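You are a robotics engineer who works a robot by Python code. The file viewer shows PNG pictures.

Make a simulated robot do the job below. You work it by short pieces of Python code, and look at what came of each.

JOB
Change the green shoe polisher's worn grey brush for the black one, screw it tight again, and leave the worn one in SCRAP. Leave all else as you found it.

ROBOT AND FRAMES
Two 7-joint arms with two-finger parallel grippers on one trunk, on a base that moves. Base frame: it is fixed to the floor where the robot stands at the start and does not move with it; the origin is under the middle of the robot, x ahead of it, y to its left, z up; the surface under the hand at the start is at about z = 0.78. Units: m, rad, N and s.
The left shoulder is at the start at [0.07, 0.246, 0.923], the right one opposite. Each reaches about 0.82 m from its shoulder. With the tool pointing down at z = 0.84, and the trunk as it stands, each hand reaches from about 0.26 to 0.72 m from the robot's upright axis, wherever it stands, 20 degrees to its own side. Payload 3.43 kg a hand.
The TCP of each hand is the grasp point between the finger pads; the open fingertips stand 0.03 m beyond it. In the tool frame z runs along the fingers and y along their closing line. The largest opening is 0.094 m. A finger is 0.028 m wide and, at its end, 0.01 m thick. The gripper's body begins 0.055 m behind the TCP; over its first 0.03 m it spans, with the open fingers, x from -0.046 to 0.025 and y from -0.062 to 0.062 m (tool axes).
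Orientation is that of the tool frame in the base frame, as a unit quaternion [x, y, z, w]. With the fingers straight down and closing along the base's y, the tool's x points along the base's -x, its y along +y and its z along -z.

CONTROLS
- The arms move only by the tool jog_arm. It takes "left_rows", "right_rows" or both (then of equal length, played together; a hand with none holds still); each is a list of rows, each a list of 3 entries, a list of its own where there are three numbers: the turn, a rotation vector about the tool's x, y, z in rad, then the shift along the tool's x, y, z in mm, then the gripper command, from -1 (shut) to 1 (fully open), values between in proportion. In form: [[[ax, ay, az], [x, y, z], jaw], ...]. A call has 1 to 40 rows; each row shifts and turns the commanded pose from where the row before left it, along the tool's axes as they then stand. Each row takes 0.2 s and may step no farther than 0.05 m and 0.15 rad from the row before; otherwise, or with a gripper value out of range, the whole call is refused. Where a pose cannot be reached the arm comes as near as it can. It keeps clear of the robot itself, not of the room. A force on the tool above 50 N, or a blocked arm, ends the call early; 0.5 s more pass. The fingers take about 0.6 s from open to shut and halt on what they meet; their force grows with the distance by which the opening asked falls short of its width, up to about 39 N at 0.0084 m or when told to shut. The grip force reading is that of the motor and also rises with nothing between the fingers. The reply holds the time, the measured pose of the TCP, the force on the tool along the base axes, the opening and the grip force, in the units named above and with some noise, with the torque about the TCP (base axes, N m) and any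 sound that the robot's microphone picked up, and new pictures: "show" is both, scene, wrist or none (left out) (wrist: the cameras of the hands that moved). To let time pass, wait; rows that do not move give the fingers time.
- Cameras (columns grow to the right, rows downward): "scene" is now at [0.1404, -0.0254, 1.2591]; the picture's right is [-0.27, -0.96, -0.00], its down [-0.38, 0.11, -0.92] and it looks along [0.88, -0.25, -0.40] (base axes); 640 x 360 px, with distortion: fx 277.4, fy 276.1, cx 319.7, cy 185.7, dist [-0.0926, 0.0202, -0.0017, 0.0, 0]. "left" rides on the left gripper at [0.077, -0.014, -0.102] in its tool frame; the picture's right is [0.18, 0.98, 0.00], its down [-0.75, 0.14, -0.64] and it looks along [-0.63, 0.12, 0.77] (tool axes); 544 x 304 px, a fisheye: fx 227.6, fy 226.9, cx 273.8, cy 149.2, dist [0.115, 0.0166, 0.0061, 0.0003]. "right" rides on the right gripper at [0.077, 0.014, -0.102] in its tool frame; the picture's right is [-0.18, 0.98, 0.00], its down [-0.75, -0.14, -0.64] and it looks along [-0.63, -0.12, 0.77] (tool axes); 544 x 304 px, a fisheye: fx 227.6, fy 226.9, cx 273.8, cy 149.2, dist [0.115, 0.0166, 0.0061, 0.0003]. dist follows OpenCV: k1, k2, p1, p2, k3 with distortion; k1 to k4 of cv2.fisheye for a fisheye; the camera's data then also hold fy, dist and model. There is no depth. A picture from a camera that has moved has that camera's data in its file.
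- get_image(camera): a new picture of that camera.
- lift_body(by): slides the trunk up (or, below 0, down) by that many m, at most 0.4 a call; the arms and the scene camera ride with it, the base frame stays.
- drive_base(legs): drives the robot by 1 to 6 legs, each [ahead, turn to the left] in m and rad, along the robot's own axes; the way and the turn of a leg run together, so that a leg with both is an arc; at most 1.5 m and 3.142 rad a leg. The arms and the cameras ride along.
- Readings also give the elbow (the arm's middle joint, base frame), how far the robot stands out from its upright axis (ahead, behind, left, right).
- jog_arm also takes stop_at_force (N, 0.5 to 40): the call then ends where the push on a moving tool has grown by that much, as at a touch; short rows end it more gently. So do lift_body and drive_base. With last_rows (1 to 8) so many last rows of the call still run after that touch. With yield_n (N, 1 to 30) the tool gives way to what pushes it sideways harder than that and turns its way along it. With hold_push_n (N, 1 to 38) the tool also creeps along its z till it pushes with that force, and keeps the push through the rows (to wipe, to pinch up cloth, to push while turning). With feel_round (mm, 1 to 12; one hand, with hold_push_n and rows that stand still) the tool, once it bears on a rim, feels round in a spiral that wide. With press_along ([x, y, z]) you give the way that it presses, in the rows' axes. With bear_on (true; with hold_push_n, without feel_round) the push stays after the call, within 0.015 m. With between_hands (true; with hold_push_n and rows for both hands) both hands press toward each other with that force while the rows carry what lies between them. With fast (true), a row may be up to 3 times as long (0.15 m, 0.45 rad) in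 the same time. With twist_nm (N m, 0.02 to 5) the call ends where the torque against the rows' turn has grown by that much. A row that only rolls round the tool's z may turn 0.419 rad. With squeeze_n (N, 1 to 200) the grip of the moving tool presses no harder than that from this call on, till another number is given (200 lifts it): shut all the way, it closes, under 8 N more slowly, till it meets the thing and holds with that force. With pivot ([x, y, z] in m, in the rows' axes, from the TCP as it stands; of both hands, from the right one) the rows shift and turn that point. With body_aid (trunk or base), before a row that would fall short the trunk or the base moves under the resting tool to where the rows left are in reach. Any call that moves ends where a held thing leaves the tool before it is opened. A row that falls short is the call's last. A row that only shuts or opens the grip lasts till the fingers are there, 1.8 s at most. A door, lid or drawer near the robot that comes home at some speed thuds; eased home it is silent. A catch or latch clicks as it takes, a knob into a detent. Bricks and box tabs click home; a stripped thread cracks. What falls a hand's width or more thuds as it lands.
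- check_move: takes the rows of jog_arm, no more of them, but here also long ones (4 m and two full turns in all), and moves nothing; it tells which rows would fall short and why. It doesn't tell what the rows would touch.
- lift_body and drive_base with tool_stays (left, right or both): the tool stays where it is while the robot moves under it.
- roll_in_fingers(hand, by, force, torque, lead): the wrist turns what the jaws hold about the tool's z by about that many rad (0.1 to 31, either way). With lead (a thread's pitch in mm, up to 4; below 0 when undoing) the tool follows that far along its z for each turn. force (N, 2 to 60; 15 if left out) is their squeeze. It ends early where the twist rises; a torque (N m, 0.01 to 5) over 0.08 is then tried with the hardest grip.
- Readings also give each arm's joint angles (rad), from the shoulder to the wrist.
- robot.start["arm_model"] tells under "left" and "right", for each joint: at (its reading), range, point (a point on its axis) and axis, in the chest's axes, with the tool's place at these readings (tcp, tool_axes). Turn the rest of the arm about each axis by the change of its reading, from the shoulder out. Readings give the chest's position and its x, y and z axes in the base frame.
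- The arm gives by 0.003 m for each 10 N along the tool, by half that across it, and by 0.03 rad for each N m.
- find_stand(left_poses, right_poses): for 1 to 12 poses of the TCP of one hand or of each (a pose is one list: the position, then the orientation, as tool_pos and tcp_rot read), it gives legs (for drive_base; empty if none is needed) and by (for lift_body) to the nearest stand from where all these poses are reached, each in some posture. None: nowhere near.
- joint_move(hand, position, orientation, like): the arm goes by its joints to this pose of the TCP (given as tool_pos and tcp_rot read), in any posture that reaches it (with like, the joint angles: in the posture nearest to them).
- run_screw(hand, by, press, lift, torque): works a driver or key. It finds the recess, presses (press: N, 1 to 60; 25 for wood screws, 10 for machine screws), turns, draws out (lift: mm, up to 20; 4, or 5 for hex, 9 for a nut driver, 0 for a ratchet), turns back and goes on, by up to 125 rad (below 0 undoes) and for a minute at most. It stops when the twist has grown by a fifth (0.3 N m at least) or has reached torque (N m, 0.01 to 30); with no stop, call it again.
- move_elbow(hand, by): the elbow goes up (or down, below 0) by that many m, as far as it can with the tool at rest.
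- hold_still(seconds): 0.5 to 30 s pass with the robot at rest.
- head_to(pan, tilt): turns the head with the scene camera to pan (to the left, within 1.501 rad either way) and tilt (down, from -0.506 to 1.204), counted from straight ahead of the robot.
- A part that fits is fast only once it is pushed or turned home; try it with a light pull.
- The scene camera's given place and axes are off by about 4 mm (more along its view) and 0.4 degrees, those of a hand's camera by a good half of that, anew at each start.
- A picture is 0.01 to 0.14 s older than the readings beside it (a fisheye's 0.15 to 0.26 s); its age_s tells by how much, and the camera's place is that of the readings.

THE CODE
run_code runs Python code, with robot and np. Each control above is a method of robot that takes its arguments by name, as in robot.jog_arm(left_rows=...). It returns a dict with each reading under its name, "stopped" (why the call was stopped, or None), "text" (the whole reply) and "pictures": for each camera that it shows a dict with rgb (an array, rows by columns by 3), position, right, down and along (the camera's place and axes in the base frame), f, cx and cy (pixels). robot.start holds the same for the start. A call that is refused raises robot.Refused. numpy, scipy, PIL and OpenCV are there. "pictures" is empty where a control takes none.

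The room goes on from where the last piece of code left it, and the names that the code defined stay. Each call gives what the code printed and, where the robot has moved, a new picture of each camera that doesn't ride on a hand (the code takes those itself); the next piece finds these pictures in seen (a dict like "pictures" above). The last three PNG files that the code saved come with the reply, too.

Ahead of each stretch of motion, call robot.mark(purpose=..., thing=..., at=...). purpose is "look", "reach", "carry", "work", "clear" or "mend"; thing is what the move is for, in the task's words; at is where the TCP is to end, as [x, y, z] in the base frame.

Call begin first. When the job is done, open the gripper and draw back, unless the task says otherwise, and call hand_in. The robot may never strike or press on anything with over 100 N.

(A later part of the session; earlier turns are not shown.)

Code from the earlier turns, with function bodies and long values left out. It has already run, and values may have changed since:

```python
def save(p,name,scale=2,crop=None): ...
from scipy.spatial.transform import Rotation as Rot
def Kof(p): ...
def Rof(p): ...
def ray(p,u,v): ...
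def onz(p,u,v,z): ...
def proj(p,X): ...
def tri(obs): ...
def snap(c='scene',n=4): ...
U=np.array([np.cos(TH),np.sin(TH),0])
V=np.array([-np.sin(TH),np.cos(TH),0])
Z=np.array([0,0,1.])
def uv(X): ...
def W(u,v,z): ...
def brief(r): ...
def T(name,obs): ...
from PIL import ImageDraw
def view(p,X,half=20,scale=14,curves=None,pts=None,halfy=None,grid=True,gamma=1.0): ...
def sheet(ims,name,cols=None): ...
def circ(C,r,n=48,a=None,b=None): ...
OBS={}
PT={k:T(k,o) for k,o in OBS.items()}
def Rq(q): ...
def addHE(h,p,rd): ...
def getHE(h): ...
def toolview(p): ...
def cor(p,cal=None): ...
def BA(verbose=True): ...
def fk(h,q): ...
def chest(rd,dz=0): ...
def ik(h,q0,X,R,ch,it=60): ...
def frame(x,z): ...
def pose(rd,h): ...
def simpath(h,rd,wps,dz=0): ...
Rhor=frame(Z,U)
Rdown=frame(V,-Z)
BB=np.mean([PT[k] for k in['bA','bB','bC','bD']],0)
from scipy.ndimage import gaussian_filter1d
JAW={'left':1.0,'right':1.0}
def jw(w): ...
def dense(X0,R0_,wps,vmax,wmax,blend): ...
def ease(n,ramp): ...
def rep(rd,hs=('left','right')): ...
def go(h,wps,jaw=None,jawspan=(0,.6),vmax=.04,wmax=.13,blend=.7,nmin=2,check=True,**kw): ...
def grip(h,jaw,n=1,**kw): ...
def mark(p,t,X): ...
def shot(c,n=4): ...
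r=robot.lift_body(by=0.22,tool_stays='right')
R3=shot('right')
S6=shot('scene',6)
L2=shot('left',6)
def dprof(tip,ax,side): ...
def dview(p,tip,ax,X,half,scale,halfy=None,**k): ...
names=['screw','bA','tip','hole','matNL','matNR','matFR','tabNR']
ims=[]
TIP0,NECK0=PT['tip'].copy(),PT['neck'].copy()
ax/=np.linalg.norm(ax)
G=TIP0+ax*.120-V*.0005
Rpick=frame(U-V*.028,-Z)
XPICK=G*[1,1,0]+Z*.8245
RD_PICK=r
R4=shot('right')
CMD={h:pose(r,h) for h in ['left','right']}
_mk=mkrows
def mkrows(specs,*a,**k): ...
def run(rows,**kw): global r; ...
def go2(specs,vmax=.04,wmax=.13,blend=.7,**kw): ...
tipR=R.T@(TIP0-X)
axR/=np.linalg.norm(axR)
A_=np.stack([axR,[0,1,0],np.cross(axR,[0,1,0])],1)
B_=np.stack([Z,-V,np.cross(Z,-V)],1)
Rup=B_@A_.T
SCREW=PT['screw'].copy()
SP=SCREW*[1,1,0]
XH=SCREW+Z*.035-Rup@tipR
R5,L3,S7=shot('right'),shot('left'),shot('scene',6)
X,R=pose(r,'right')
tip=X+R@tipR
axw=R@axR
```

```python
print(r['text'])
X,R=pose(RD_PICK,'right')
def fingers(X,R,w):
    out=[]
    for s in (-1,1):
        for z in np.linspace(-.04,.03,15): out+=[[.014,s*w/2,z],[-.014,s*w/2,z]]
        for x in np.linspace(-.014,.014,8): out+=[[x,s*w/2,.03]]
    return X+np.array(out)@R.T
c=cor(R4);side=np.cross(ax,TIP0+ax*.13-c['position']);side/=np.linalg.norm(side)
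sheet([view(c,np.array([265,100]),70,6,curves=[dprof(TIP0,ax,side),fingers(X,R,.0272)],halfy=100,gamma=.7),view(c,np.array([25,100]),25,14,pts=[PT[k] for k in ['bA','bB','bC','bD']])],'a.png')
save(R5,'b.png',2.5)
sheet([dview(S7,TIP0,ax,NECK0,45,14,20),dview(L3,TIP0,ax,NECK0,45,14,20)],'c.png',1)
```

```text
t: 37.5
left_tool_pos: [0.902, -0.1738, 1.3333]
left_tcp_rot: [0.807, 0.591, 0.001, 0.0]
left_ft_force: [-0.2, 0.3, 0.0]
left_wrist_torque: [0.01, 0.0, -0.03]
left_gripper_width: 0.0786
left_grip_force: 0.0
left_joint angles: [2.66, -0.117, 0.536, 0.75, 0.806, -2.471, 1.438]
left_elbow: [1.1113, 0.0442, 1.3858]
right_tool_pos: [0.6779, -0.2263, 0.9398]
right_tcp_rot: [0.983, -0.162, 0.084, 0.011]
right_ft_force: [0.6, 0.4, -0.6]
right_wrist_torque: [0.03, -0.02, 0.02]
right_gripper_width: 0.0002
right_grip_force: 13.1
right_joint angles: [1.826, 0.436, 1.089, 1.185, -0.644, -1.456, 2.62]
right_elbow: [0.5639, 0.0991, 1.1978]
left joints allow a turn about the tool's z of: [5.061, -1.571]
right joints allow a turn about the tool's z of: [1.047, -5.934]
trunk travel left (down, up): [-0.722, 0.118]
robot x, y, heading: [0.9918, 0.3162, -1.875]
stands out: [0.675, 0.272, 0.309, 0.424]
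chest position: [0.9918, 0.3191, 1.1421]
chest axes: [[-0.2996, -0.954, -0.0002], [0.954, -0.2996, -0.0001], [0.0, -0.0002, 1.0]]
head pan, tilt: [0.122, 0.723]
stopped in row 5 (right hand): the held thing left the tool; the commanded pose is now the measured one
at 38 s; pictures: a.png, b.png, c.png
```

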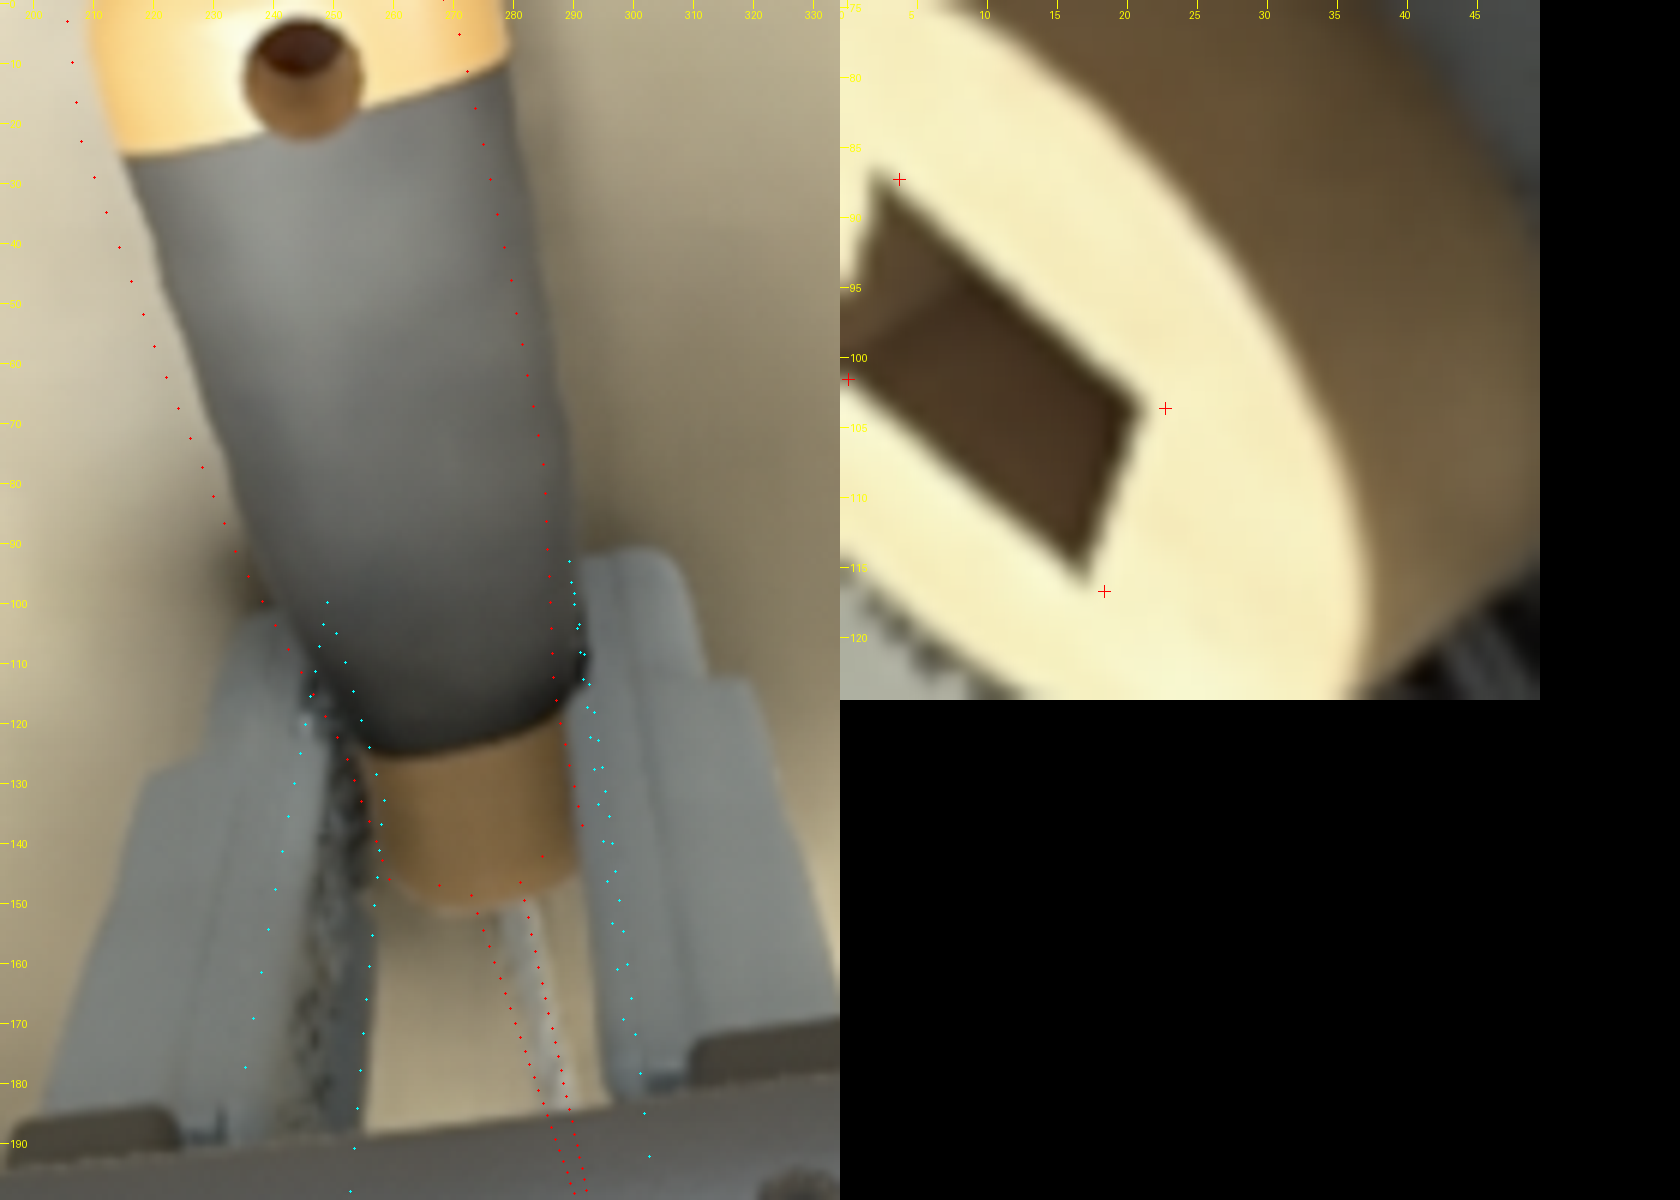

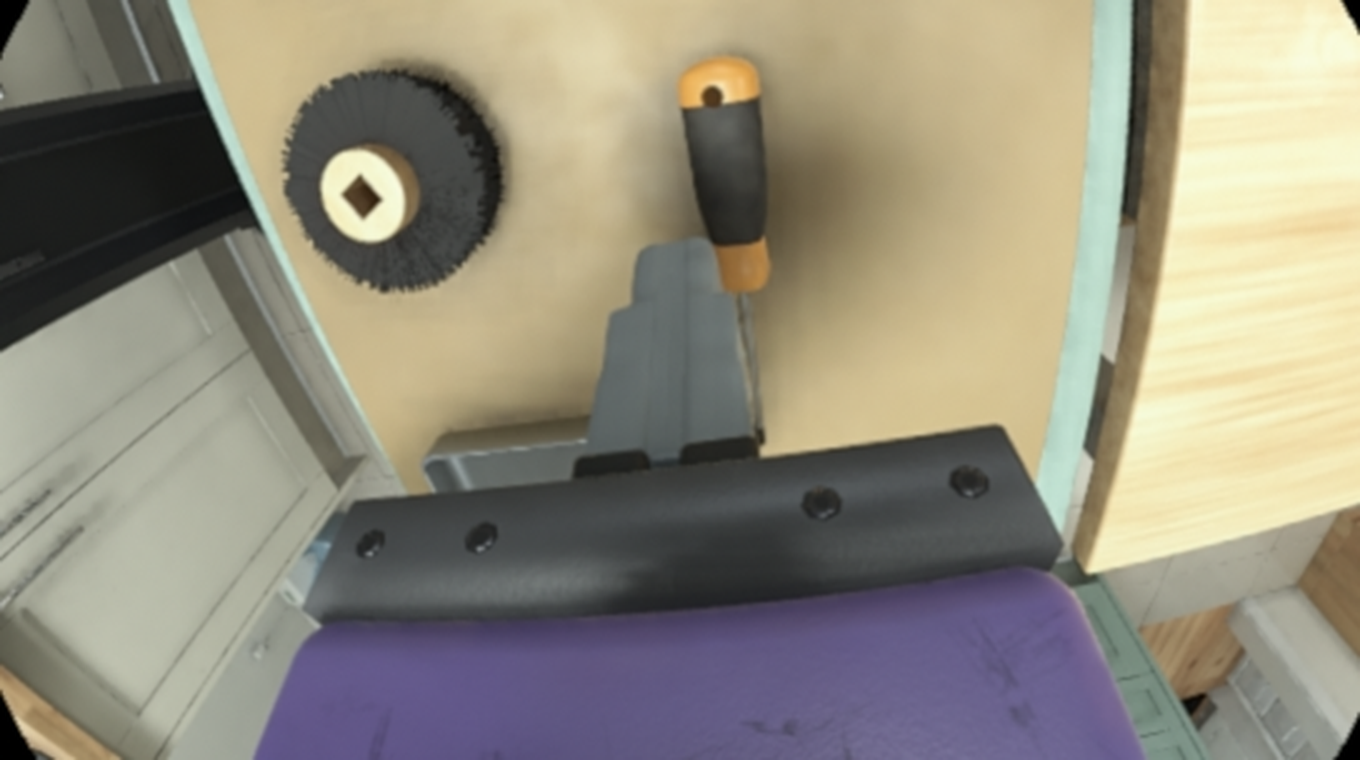

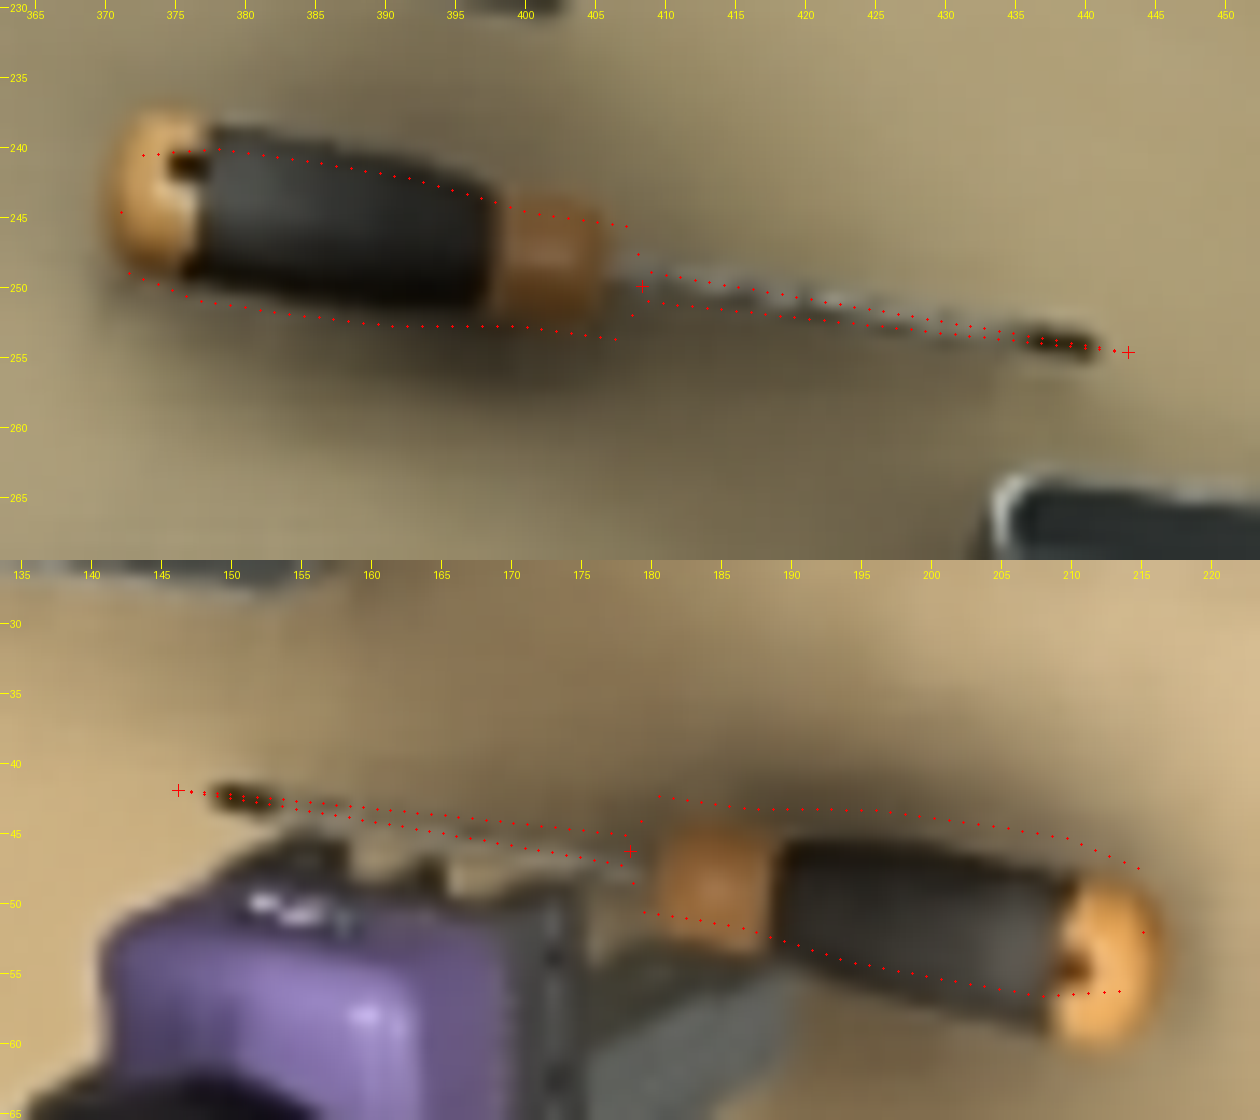

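```python
from scipy.ndimage import map_coordinates
def samp(p,X,ch=None):
    q=proj(p,X);g=p['rgb'].mean(2) if ch is None else ch
    return map_coordinates(g,[q[:,1],q[:,0]],order=1,mode='nearest')
def TC(name,obs):
    X,e=tri([(cor(p),u,v) for p,u,v in obs]); print(name,uv(X),e); return X
TIP1=TC('tip',[(S7,440.8,254.3),(L3,148.5,42.3),(R5,303.5,177)])
NECK1=TC('neck',[(S7,405.8,248.9),(L3,180.3,48.3),(R5,297,113.5)])
ax1=NECK1-TIP1;ax1/=np.linalg.norm(ax1);print(uv(ax1))
c=cor(R5)
for s in np.arange(.126,.19,.004):
    C=TIP1+ax1*s;side=np.cross(ax1,C-c['position']);side/=np.linalg.norm(side)
    t=np.linspace(-.025,.025,251);g=gaussian_filter1d(samp(c,C+np.outer(t,side)),2,order=1)
    a=t[np.argmin(g[:100])];b=t[150+np.argmax(g[150:])];print(round(s,3),'r',round((b-a)/2,4),'mid',round((a+b)/2,4),uv(side).round(1))
sheet([dview(R5,TIP1,ax1,np.array([290,100]),40,7,85),view(cor(R5),BB,22,16,pts=[PT[k] for k in ['bA','bB','bC','bD']])],'a.png')
```

```text
tip [ 0.5735 -0.025   0.7997] [array([-0.3,  0.1]), array([ 0.1, -0.2]), array([0.5, 0.7])]
neck [ 0.6728 -0.0312  0.8054] [array([ 0.1, -0.1]), array([ 0.6, -0.3]), array([0.6, 1.1])]
[ 0.9964 -0.0619  0.0572]
0.126 r 0.012 mid 0.0014 [ 0.1  1.  -0. ]
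0.13 r 0.013 mid 0.001 [ 0.1  1.  -0. ]
0.134 r 0.0141 mid 0.0009 [ 0.1  1.  -0. ]
0.138 r 0.0148 mid 0.0012 [ 0.1  1.  -0. ]
0.142 r 0.0153 mid 0.0013 [ 0.1  1.  -0. ]
0.146 r 0.0157 mid 0.0013 [ 0.1  1.  -0. ]
0.15 r 0.0157 mid 0.0011 [ 0.1  1.  -0. ]
0.154 r 0.016 mid 0.0012 [ 0.1  1.  -0. ]
0.158 r 0.0157 mid 0.0011 [ 0.1  1.  -0. ]
0.162 r 0.0161 mid 0.0011 [ 0.1  1.  -0. ]
0.166 r 0.0159 mid 0.0013 [ 0.1  1.  -0. ]
0.17 r 0.0158 mid 0.0012 [ 0.1  1.  -0. ]
0.174 r 0.0163 mid 0.0013 [ 0.1  1.  -0. ]
0.178 r 0.0159 mid 0.0011 [ 0.1  1.  -0. ]
0.182 r 0.0161 mid 0.0013 [ 0.1  1.  -0. ]
0.186 r 0.0142 mid -0.006 [ 0.1  1.  -0. ]
at 38 s; pictures: a.png
```

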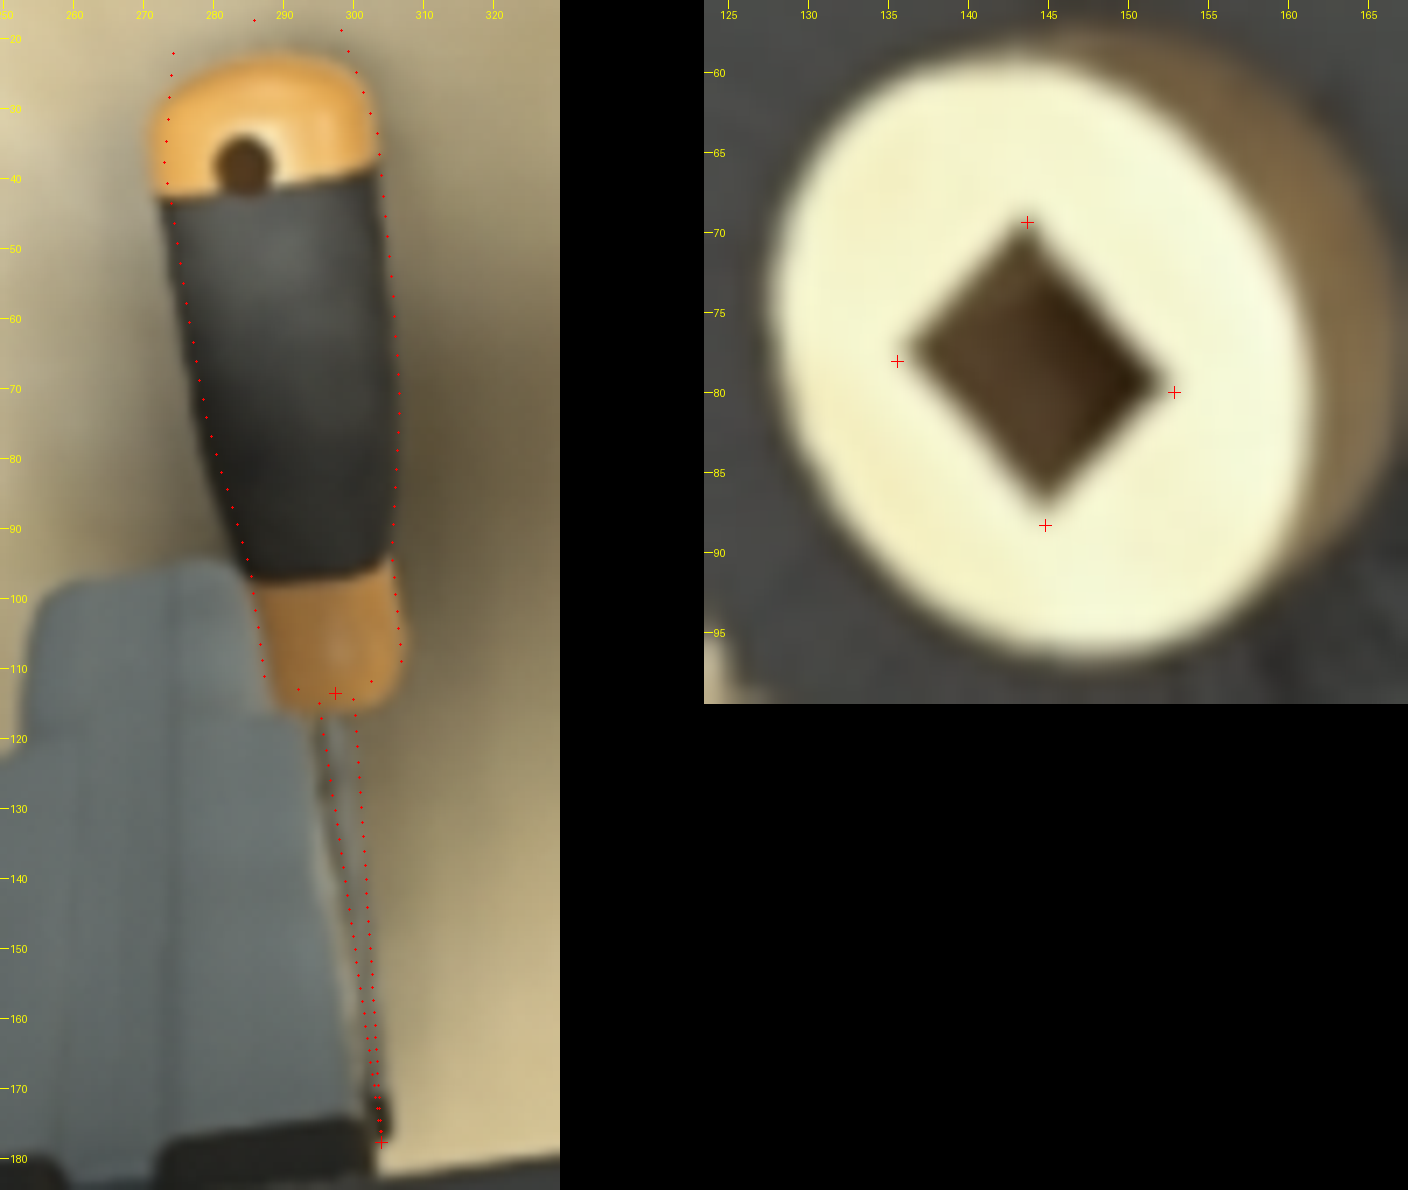

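```python
def dprof(tip,ax,side):
    pr=[(0,.002),(.003,.003),(.099,.003),(.102,.011),(.108,.0125),(.120,.011),(.126,.012),(.134,.0141),(.142,.0153),(.15,.016),(.192,.016),(.198,.012),(.2,0)]
    s=np.linspace(0,.2,81);rr=np.interp(s,*zip(*pr))
    return np.r_[tip+np.outer(s,ax)+np.outer(rr,side),tip+np.outer(s,ax)-np.outer(rr,side)]
ax1=ax1+V*.008;ax1/=np.linalg.norm(ax1)
G=TIP1+ax1*.139
Rpick=frame(ax1*[1,1,0],-Z);XPICK=G*[1,1,0]+Z*.823
mark('mend','the screwdriver',XPICK)
go('right',[(XPICK+Z*.06,Rpick),(XPICK+Z*.012,Rpick,.015)],jaw=jw(.058),jawspan=(0,.1),vmax=.02,squeeze_n=200)
go('right',[(XPICK,Rpick)],vmax=.02,stop_at_force=4)
if r['stopped']: go('right',[(CMD['right'][0]+Z*.0015,CMD['right'][1])])
grip('right',-1)
RD_PICK=r
R4=shot('right');print(R4['he'])
sheet([dview(R4,TIP1,ax1,np.array([265,100]),70,6,100,gamma=.7)],'a.png')
```

```text
right meas-cmd mm [-1.4196 -0.9846 -1.4989] mrad [ 0.2 -2.   4.4] 9 rows
t 39.7 stopped: None {"right joints allow a turn about the tool's z of": [0.873, -5.76]} chest z 1.1415
  right [ 0.7106 -0.0335  0.8335] x [ 0.999 -0.05   0.002] z [ 0.002  0.    -1.   ] F [ 0.  -0.1 -1. ] M [ 0.03 -0.01  0.  ] w 0.0584 g 0.0 
     q [1.639, 0.243, 0.986, 0.937, -0.761, -1.377, 2.597] elbow [0.56 0.24 1.15]
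right meas-cmd mm [-1.8245 -0.6912  1.0991] mrad [ 0.5 -4.   0.1] 2 rows
t 40.6 stopped: None {"right joints allow a turn about the tool's z of": [0.873, -5.76]} chest z 1.1415
  right [ 0.7102 -0.0332  0.8241] x [ 0.999 -0.054  0.004] z [ 0.004  0.    -1.   ] F [ 0.8  0.1 -0.8] M [ 0.02 -0.02  0.01] w 0.0584 g 0.1 
     q [1.616, 0.23, 0.977, 0.915, -0.766, -1.356, 2.583] elbow [0.56 0.24 1.14]
right meas-cmd mm [-1.6994 -0.7571  0.9991] mrad [ 0.5 -4.   0.1] 1 rows
t 41.5 stopped: None {'left_mean force': [0.26, 0.08, -0.07], 'right_mean force': [0.37, -0.27, 0.74], "right joints allow a turn about the tool's z of": [0.873, -5.76]} chest z 1.1415
  right [ 0.7104 -0.0333  0.824 ] x [ 0.999 -0.054  0.004] z [ 0.004  0.    -1.   ] F [ 0.9 -0.1  0.3] M [0.04 0.02 0.  ] w 0.0321 g 39.5 
     q [1.616, 0.229, 0.976, 0.913, -0.763, -1.358, 2.581] elbow [0.56 0.24 1.14]
[ 0.0782  0.0142 -0.101 ]
at 42 s; pictures: scene, a.png
```

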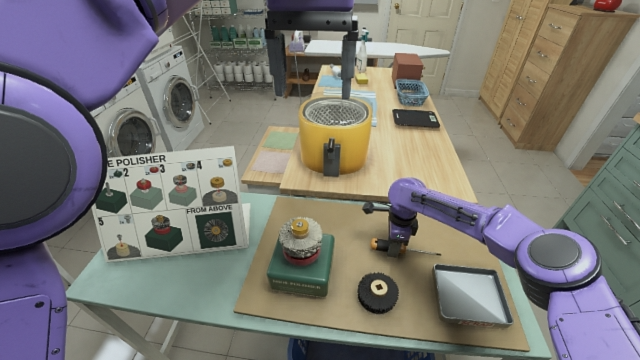

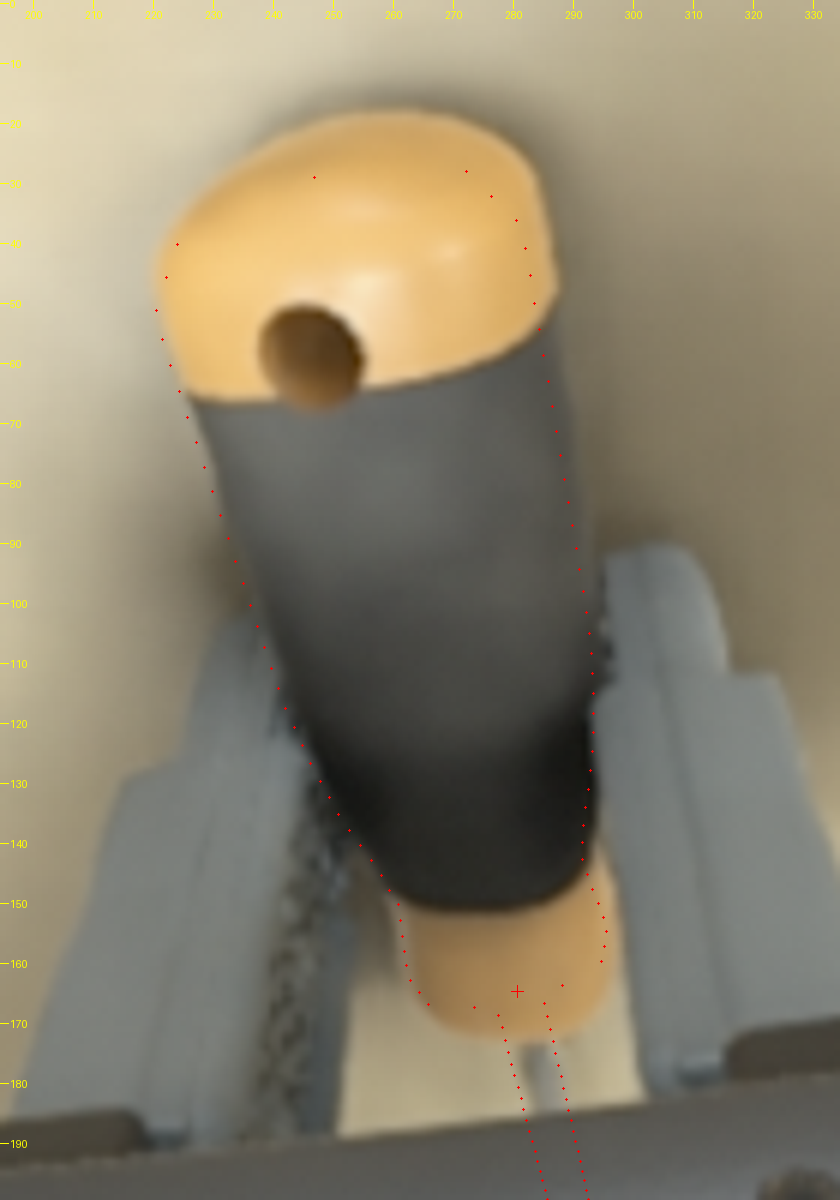

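```python
X,R=pose(r,'right')
tipR=R.T@(TIP1-X);axR=R.T@ax1;print(tipR,axR)
tipR[1]=0;axR[1]=0;axR/=np.linalg.norm(axR)
A_=np.stack([axR,[0,1,0],np.cross(axR,[0,1,0])],1);B_=np.stack([Z,-V,np.cross(Z,-V)],1)
Rup=B_@A_.T
XH=SCREW+Z*.035-Rup@tipR
print(uv(XH),uv(Rup[:,2]))
mark('carry','the screwdriver',XH)
Xc,Rc=CMD['right']
go2({'right':dict(wps=[(Xc+Z*.02,Rc,.01),(Xc+Z*.10,Rc),(XH,Rup)]),'left':dict(wps=[(SP+Z*1.29,Rdown)],jaw=jw(.062))})
R5,L3,S7=shot('right'),shot('left'),shot('scene',6)
X,R=pose(r,'right');tip=X+R@tipR;axw=R@axR
print(R5['he'],L3['he'])
sheet([dview(R5,tip,axw,np.array([272,110]),120,4,110),dview(L3,tip,axw,np.array([272,110]),70,4,110)],'a.png')
sheet([dview(S7,tip,axw,tip+Z*.09,50,7,85)],'b.png')
```

```text
[-0.1372 -0.0008  0.0238] [ 0.9986  0.     -0.0533]
[0.9379 0.0636 1.1616] [ 0.9986  0.     -0.0533]
right meas-cmd mm [-1.564  -2.0448 -1.4921] mrad [ 3.6 -1.3  1.7] 18 rows
left meas-cmd mm [-0.0409  0.16   -0.2017] mrad [2.8 0.5 6.3] 18 rows
t 45.7 stopped: None {"left joints allow a turn about the tool's z of": [5.061, -1.92], "right joints allow a turn about the tool's z of": [1.571, -5.585]} chest z 1.1453
  right [0.9363 0.0616 1.1601] x [ 0.052 -0.004  0.999] z [ 0.999  0.002 -0.052] F [ 0.5  0.1 -0.2] M [0.   0.03 0.01] w 0.0321 g 39.4 
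     q [1.457, 0.529, 1.791, 1.55, -0.25, -0.709, 2.117] elbow [0.49 0.26 1.12]
  left [0.9543 0.0638 1.2898] x [-0.006  1.     0.003] z [-0.     0.003 -1.   ] F [ 0.1 -0.6 -0.3] M [0.05 0.01 0.  ] w 0.0617 g 0.1 
     q [2.621, -0.042, 0.469, 0.866, 0.602, -2.238, 1.201] elbow [1.07 0.36 1.38]
[ 0.077   0.0129 -0.1003] [ 0.0763 -0.0127 -0.1023]
at 46 s; pictures: scene, a.png, b.png
```

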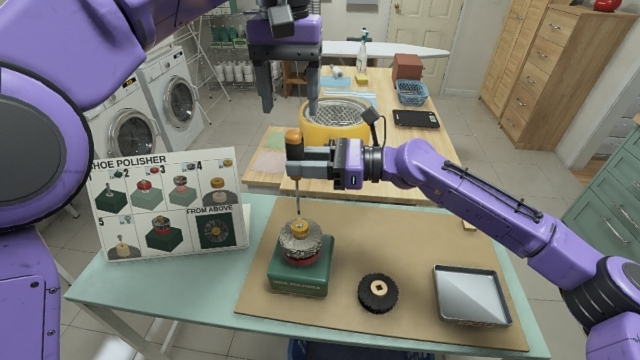

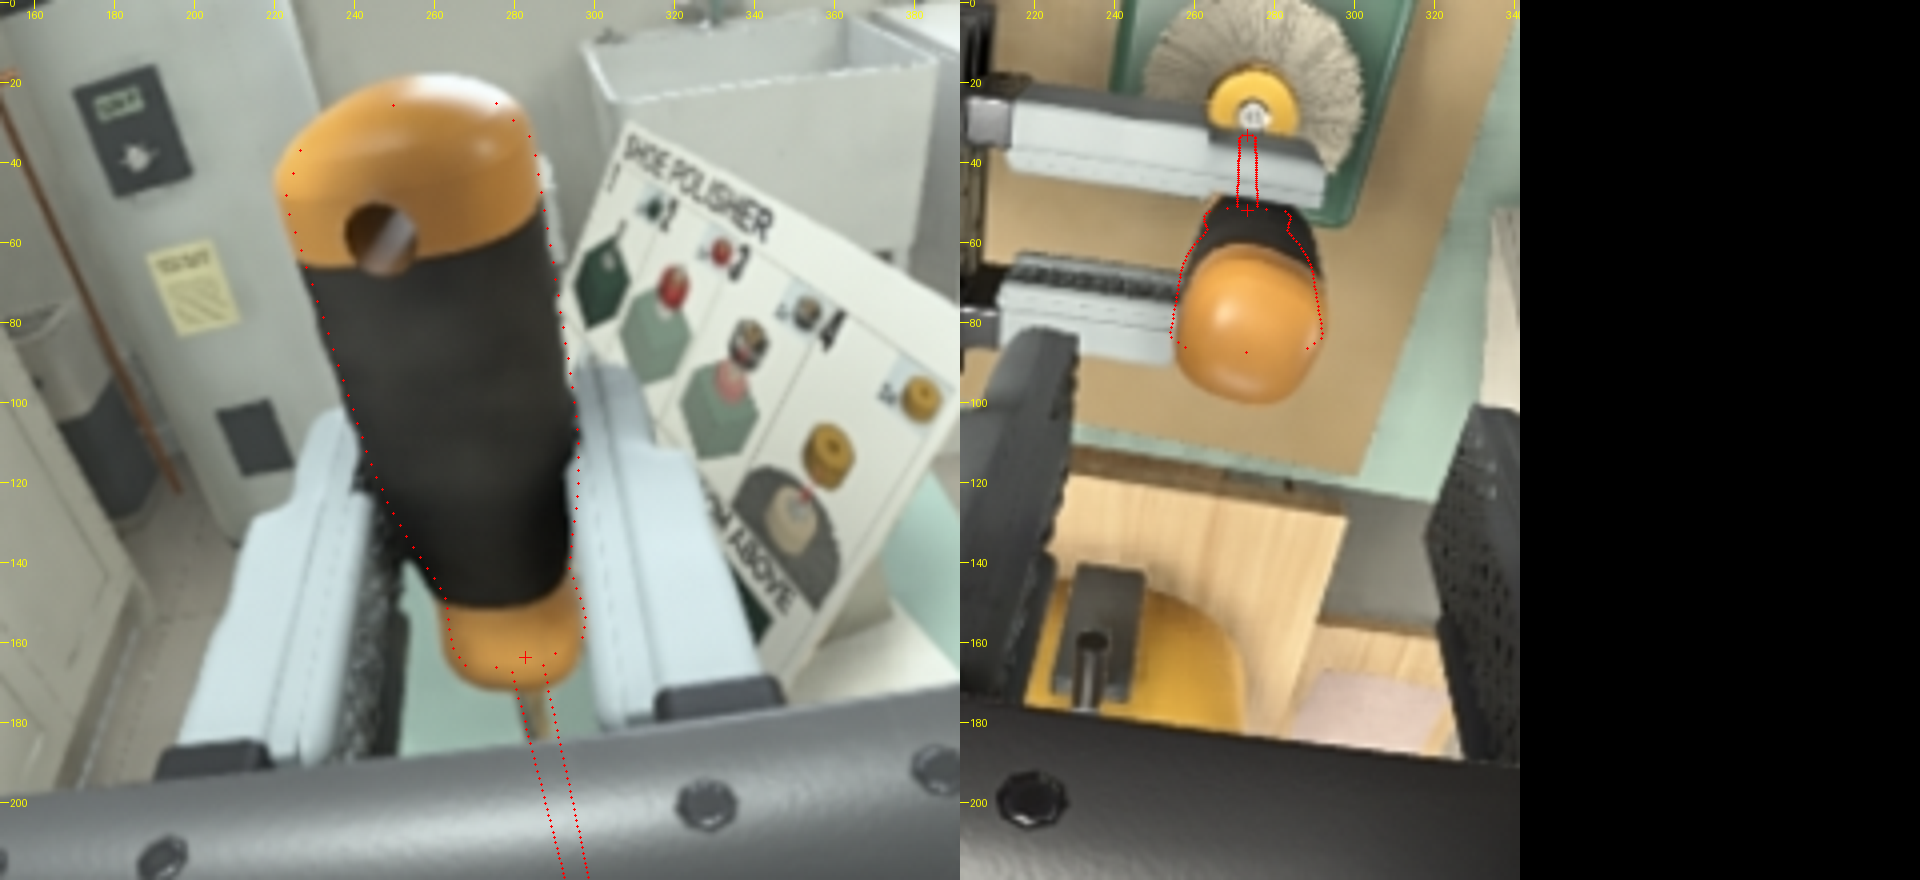

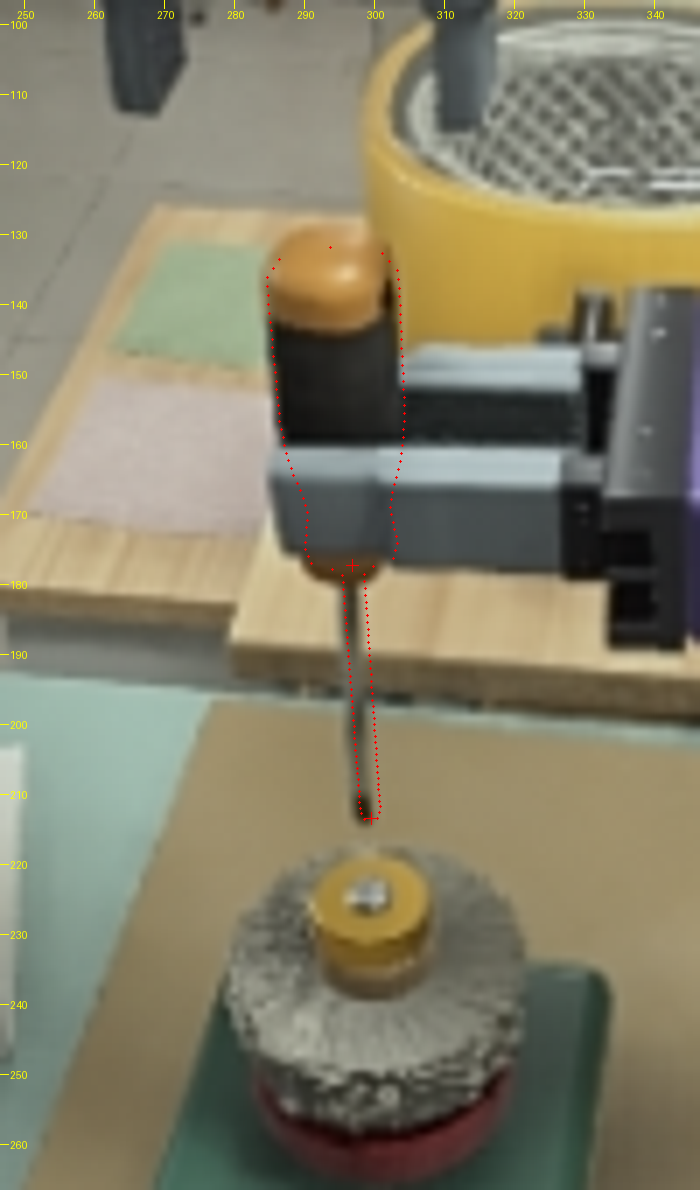

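```python
XL=(tip+axw*.184)+U*.0006+V*.0003
print(uv(XL))
Rl=frame(V,-Z+U*.004)
mark('reach','the screwdriver',XL)
go('left',[(XL+Z*.03,Rl),(XL,Rl,.012)],jaw=jw(.048),jawspan=(.5,1),vmax=.025)
L4=shot('left');S8=shot('scene')
X,R=pose(r,'left')
sheet([view(cor(L4),np.array([275,120]),80,5,curves=[circ(X+R[:,2]*z,.016) for z in(-.008,.03)]),view(cor(S8),X,50,8,curves=[circ(X+R[:,2]*z,.016) for z in(-.008,.03)])],'a.png')
R6=shot('right');save(R6,'b.png',2.5)
```

```text
[0.9533 0.0617 1.2058]
left meas-cmd mm [ 0.8815 -1.0258  0.5631] mrad [-1.2  2.4  4.6] 7 rows
t 47.6 stopped: None {"left joints allow a turn about the tool's z of": [5.236, -2.094]} chest z 1.1453
  left [0.9542 0.0607 1.2064] x [-0.005  1.    -0.001] z [ 0.002 -0.001 -1.   ] F [-0.4  0.2  0.1] M [-0.01  0.02  0.  ] w 0.0498 g 0.1 
     q [2.669, -0.012, 0.436, 1.197, 0.384, -1.819, 0.99] elbow [1.08 0.37 1.39]
at 48 s; pictures: scene, a.png, b.png
```

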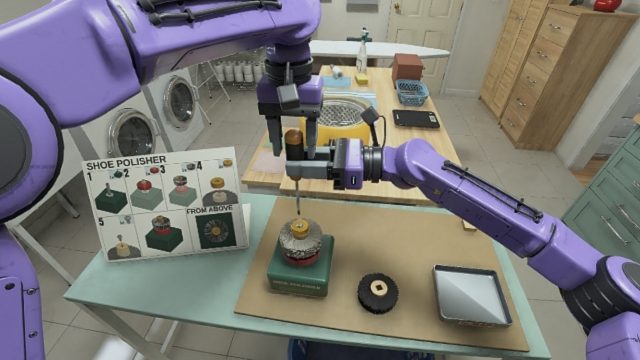

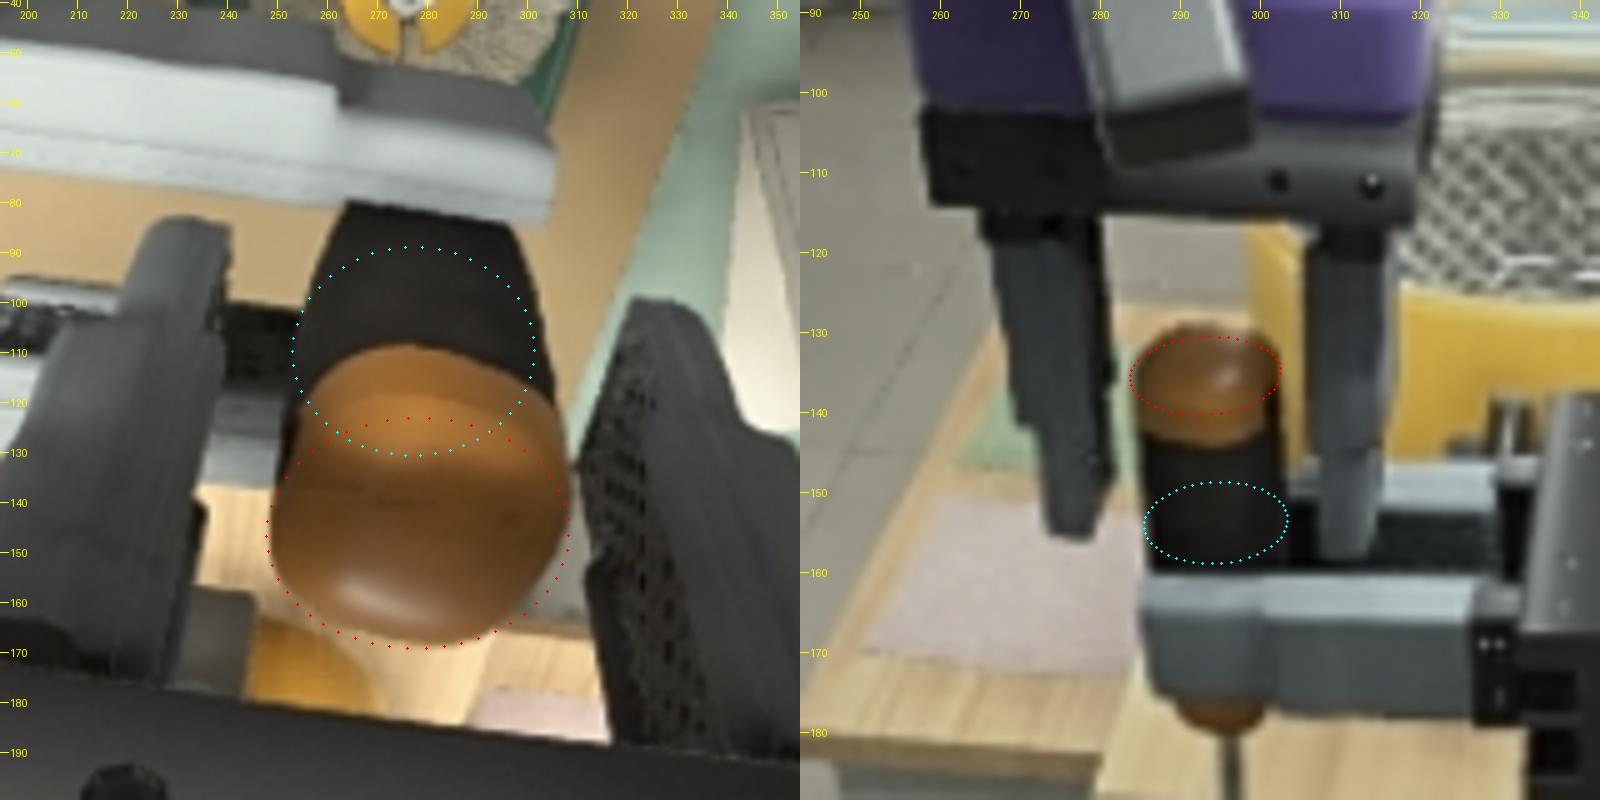

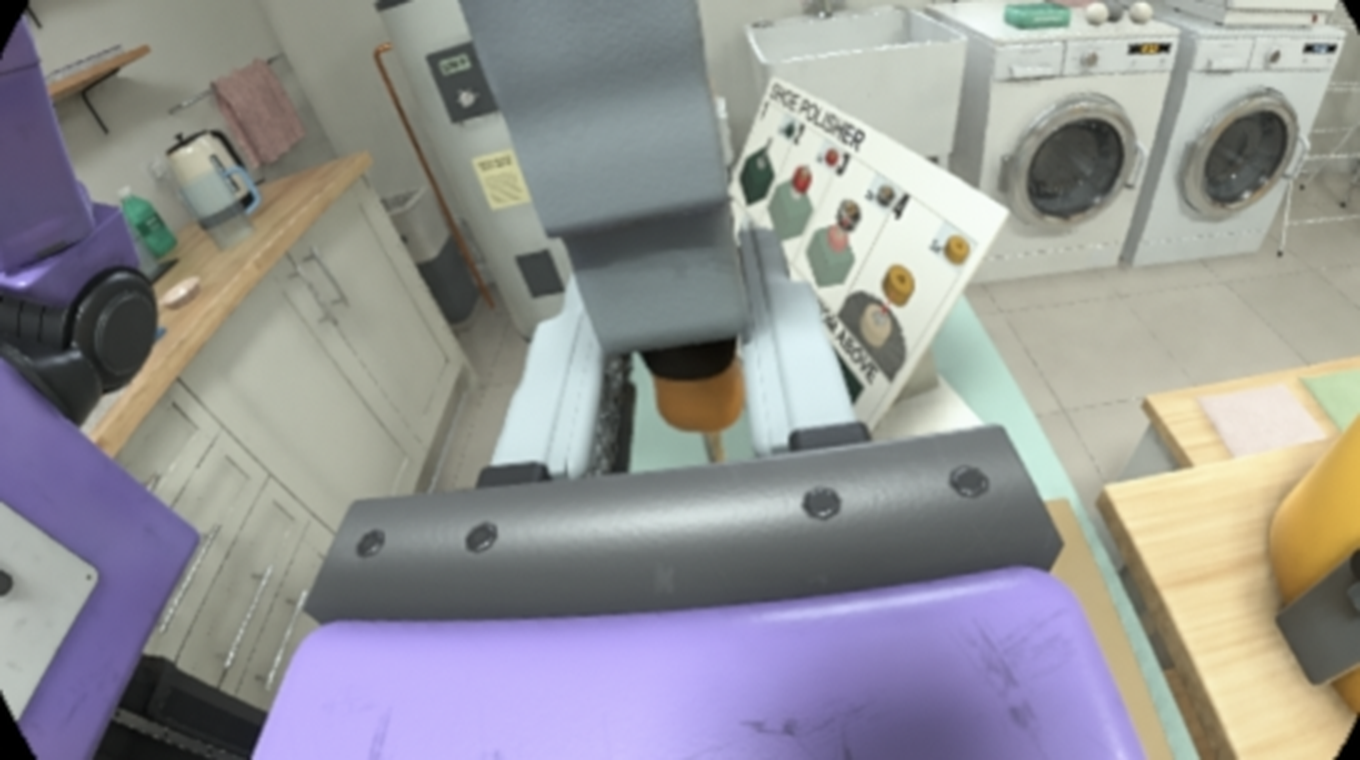

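```python
run({'left_rows':[[[0,0,0],[1.0,-0.3,0.5],JAW['left']],[[0,0,0],[0,0,0],-1]]})
rep(r,['right'])
```

```text
left meas-cmd mm [ 0.0675 -0.7997  1.2643] mrad [-2.8  3.6  4.6] 2 rows
t 48.5 stopped: None {"left joints allow a turn about the tool's z of": [5.236, -2.094]} chest z 1.1453
  left [0.9531 0.0619 1.2066] x [-0.005  1.    -0.003] z [ 0.    -0.003 -1.   ] F [-0.3 -1.1  0.1] M [-0.02 -0.02 -0.03] w 0.0285 g 38.7 
     q [2.672, -0.01, 0.435, 1.204, 0.382, -1.815, 0.99] elbow [1.09 0.38 1.39]
t 48.5 stopped: None {"left joints allow a turn about the tool's z of": [5.236, -2.094]} chest z 1.1453
  right [0.9367 0.0619 1.1599] x [ 0.055 -0.002  0.999] z [ 0.999  0.003 -0.055] F [ 0.3  0.5 -1.3] M [-0.01 -0.    0.01] w 0.0321 g 39.0 
     q [1.457, 0.529, 1.789, 1.552, -0.25, -0.71, 2.119] elbow [0.49 0.26 1.12]
at 49 s; pictures: scene
```

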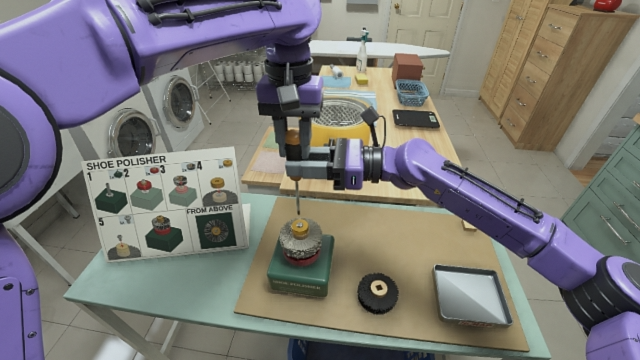

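```python
RD_HAND=r
XHOLD=SP-U*.012+Z*.9735
mark('reach','the worn grey brush',XHOLD)
Xc,Rc=CMD['right']
rows=mkrows({'right':dict(wps=[(XHOLD+Z*.022,Rhor)],jaw=jw(.066),jawspan=(-1,0))},vmax=.03)
rows['right_rows']=[[[0,0,0],[0,0,0],jw(.066)]]+rows['right_rows']
print(robot.check_move(**rows)['text'])
run(rows);rep(r,['left'])
R7,L5,S9=shot('right'),shot('left'),shot('scene',6)
print(R7['he'],L5['he'])
Xl,Rl_=pose(r,'left');tipL=np.array([0,0,.184]);tip=Xl+Rl_@tipL
def stack(SP): return [circ(SP+Z*.984,.018),circ(SP+Z*.971,.020),circ(SP+Z*.957,.020)]
save(R7,'a.png',2.5)
sheet([view(cor(R7),SCREW,50,8,curves=stack(SP),pts=[tip,SCREW],halfy=70),view(cor(L5),SCREW,25,16,curves=stack(SP),pts=[tip,SCREW],halfy=35)],'b.png')
```

```text
every row is in reach
right meas-cmd mm [-0.8171 -1.176  -1.5993] mrad [ 3.2 -2.4  1.8] 9 rows
t 51.0 stopped: None {"right joints allow a turn about the tool's z of": [1.92, -5.236]} chest z 1.1419
  right [0.9415 0.0624 0.9939] x [-0.002 -0.003  1.   ] z [1.    0.002 0.002] F [-0.3 -0.2 -0.2] M [0.02 0.03 0.04] w 0.0659 g 0.0 
     q [1.051, 0.454, 1.864, 1.431, -0.236, -0.775, 1.738] elbow [0.51 0.29 1.02]
t 51.0 stopped: None {"right joints allow a turn about the tool's z of": [1.92, -5.236]} chest z 1.1419
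  left [0.9529 0.062  1.2061] x [-0.005  1.    -0.002] z [-0.001 -0.002 -1.   ] F [-0.   0.1  0.3] M [ 0.02 -0.03 -0.02] w 0.0285 g 39.0 
     q [2.672, -0.01, 0.436, 1.199, 0.386, -1.824, 0.993] elbow [1.08 0.37 1.39]
[ 0.077   0.0139 -0.1014] [ 0.0775 -0.0142 -0.1018]
at 51 s; pictures: scene, a.png, b.png
```

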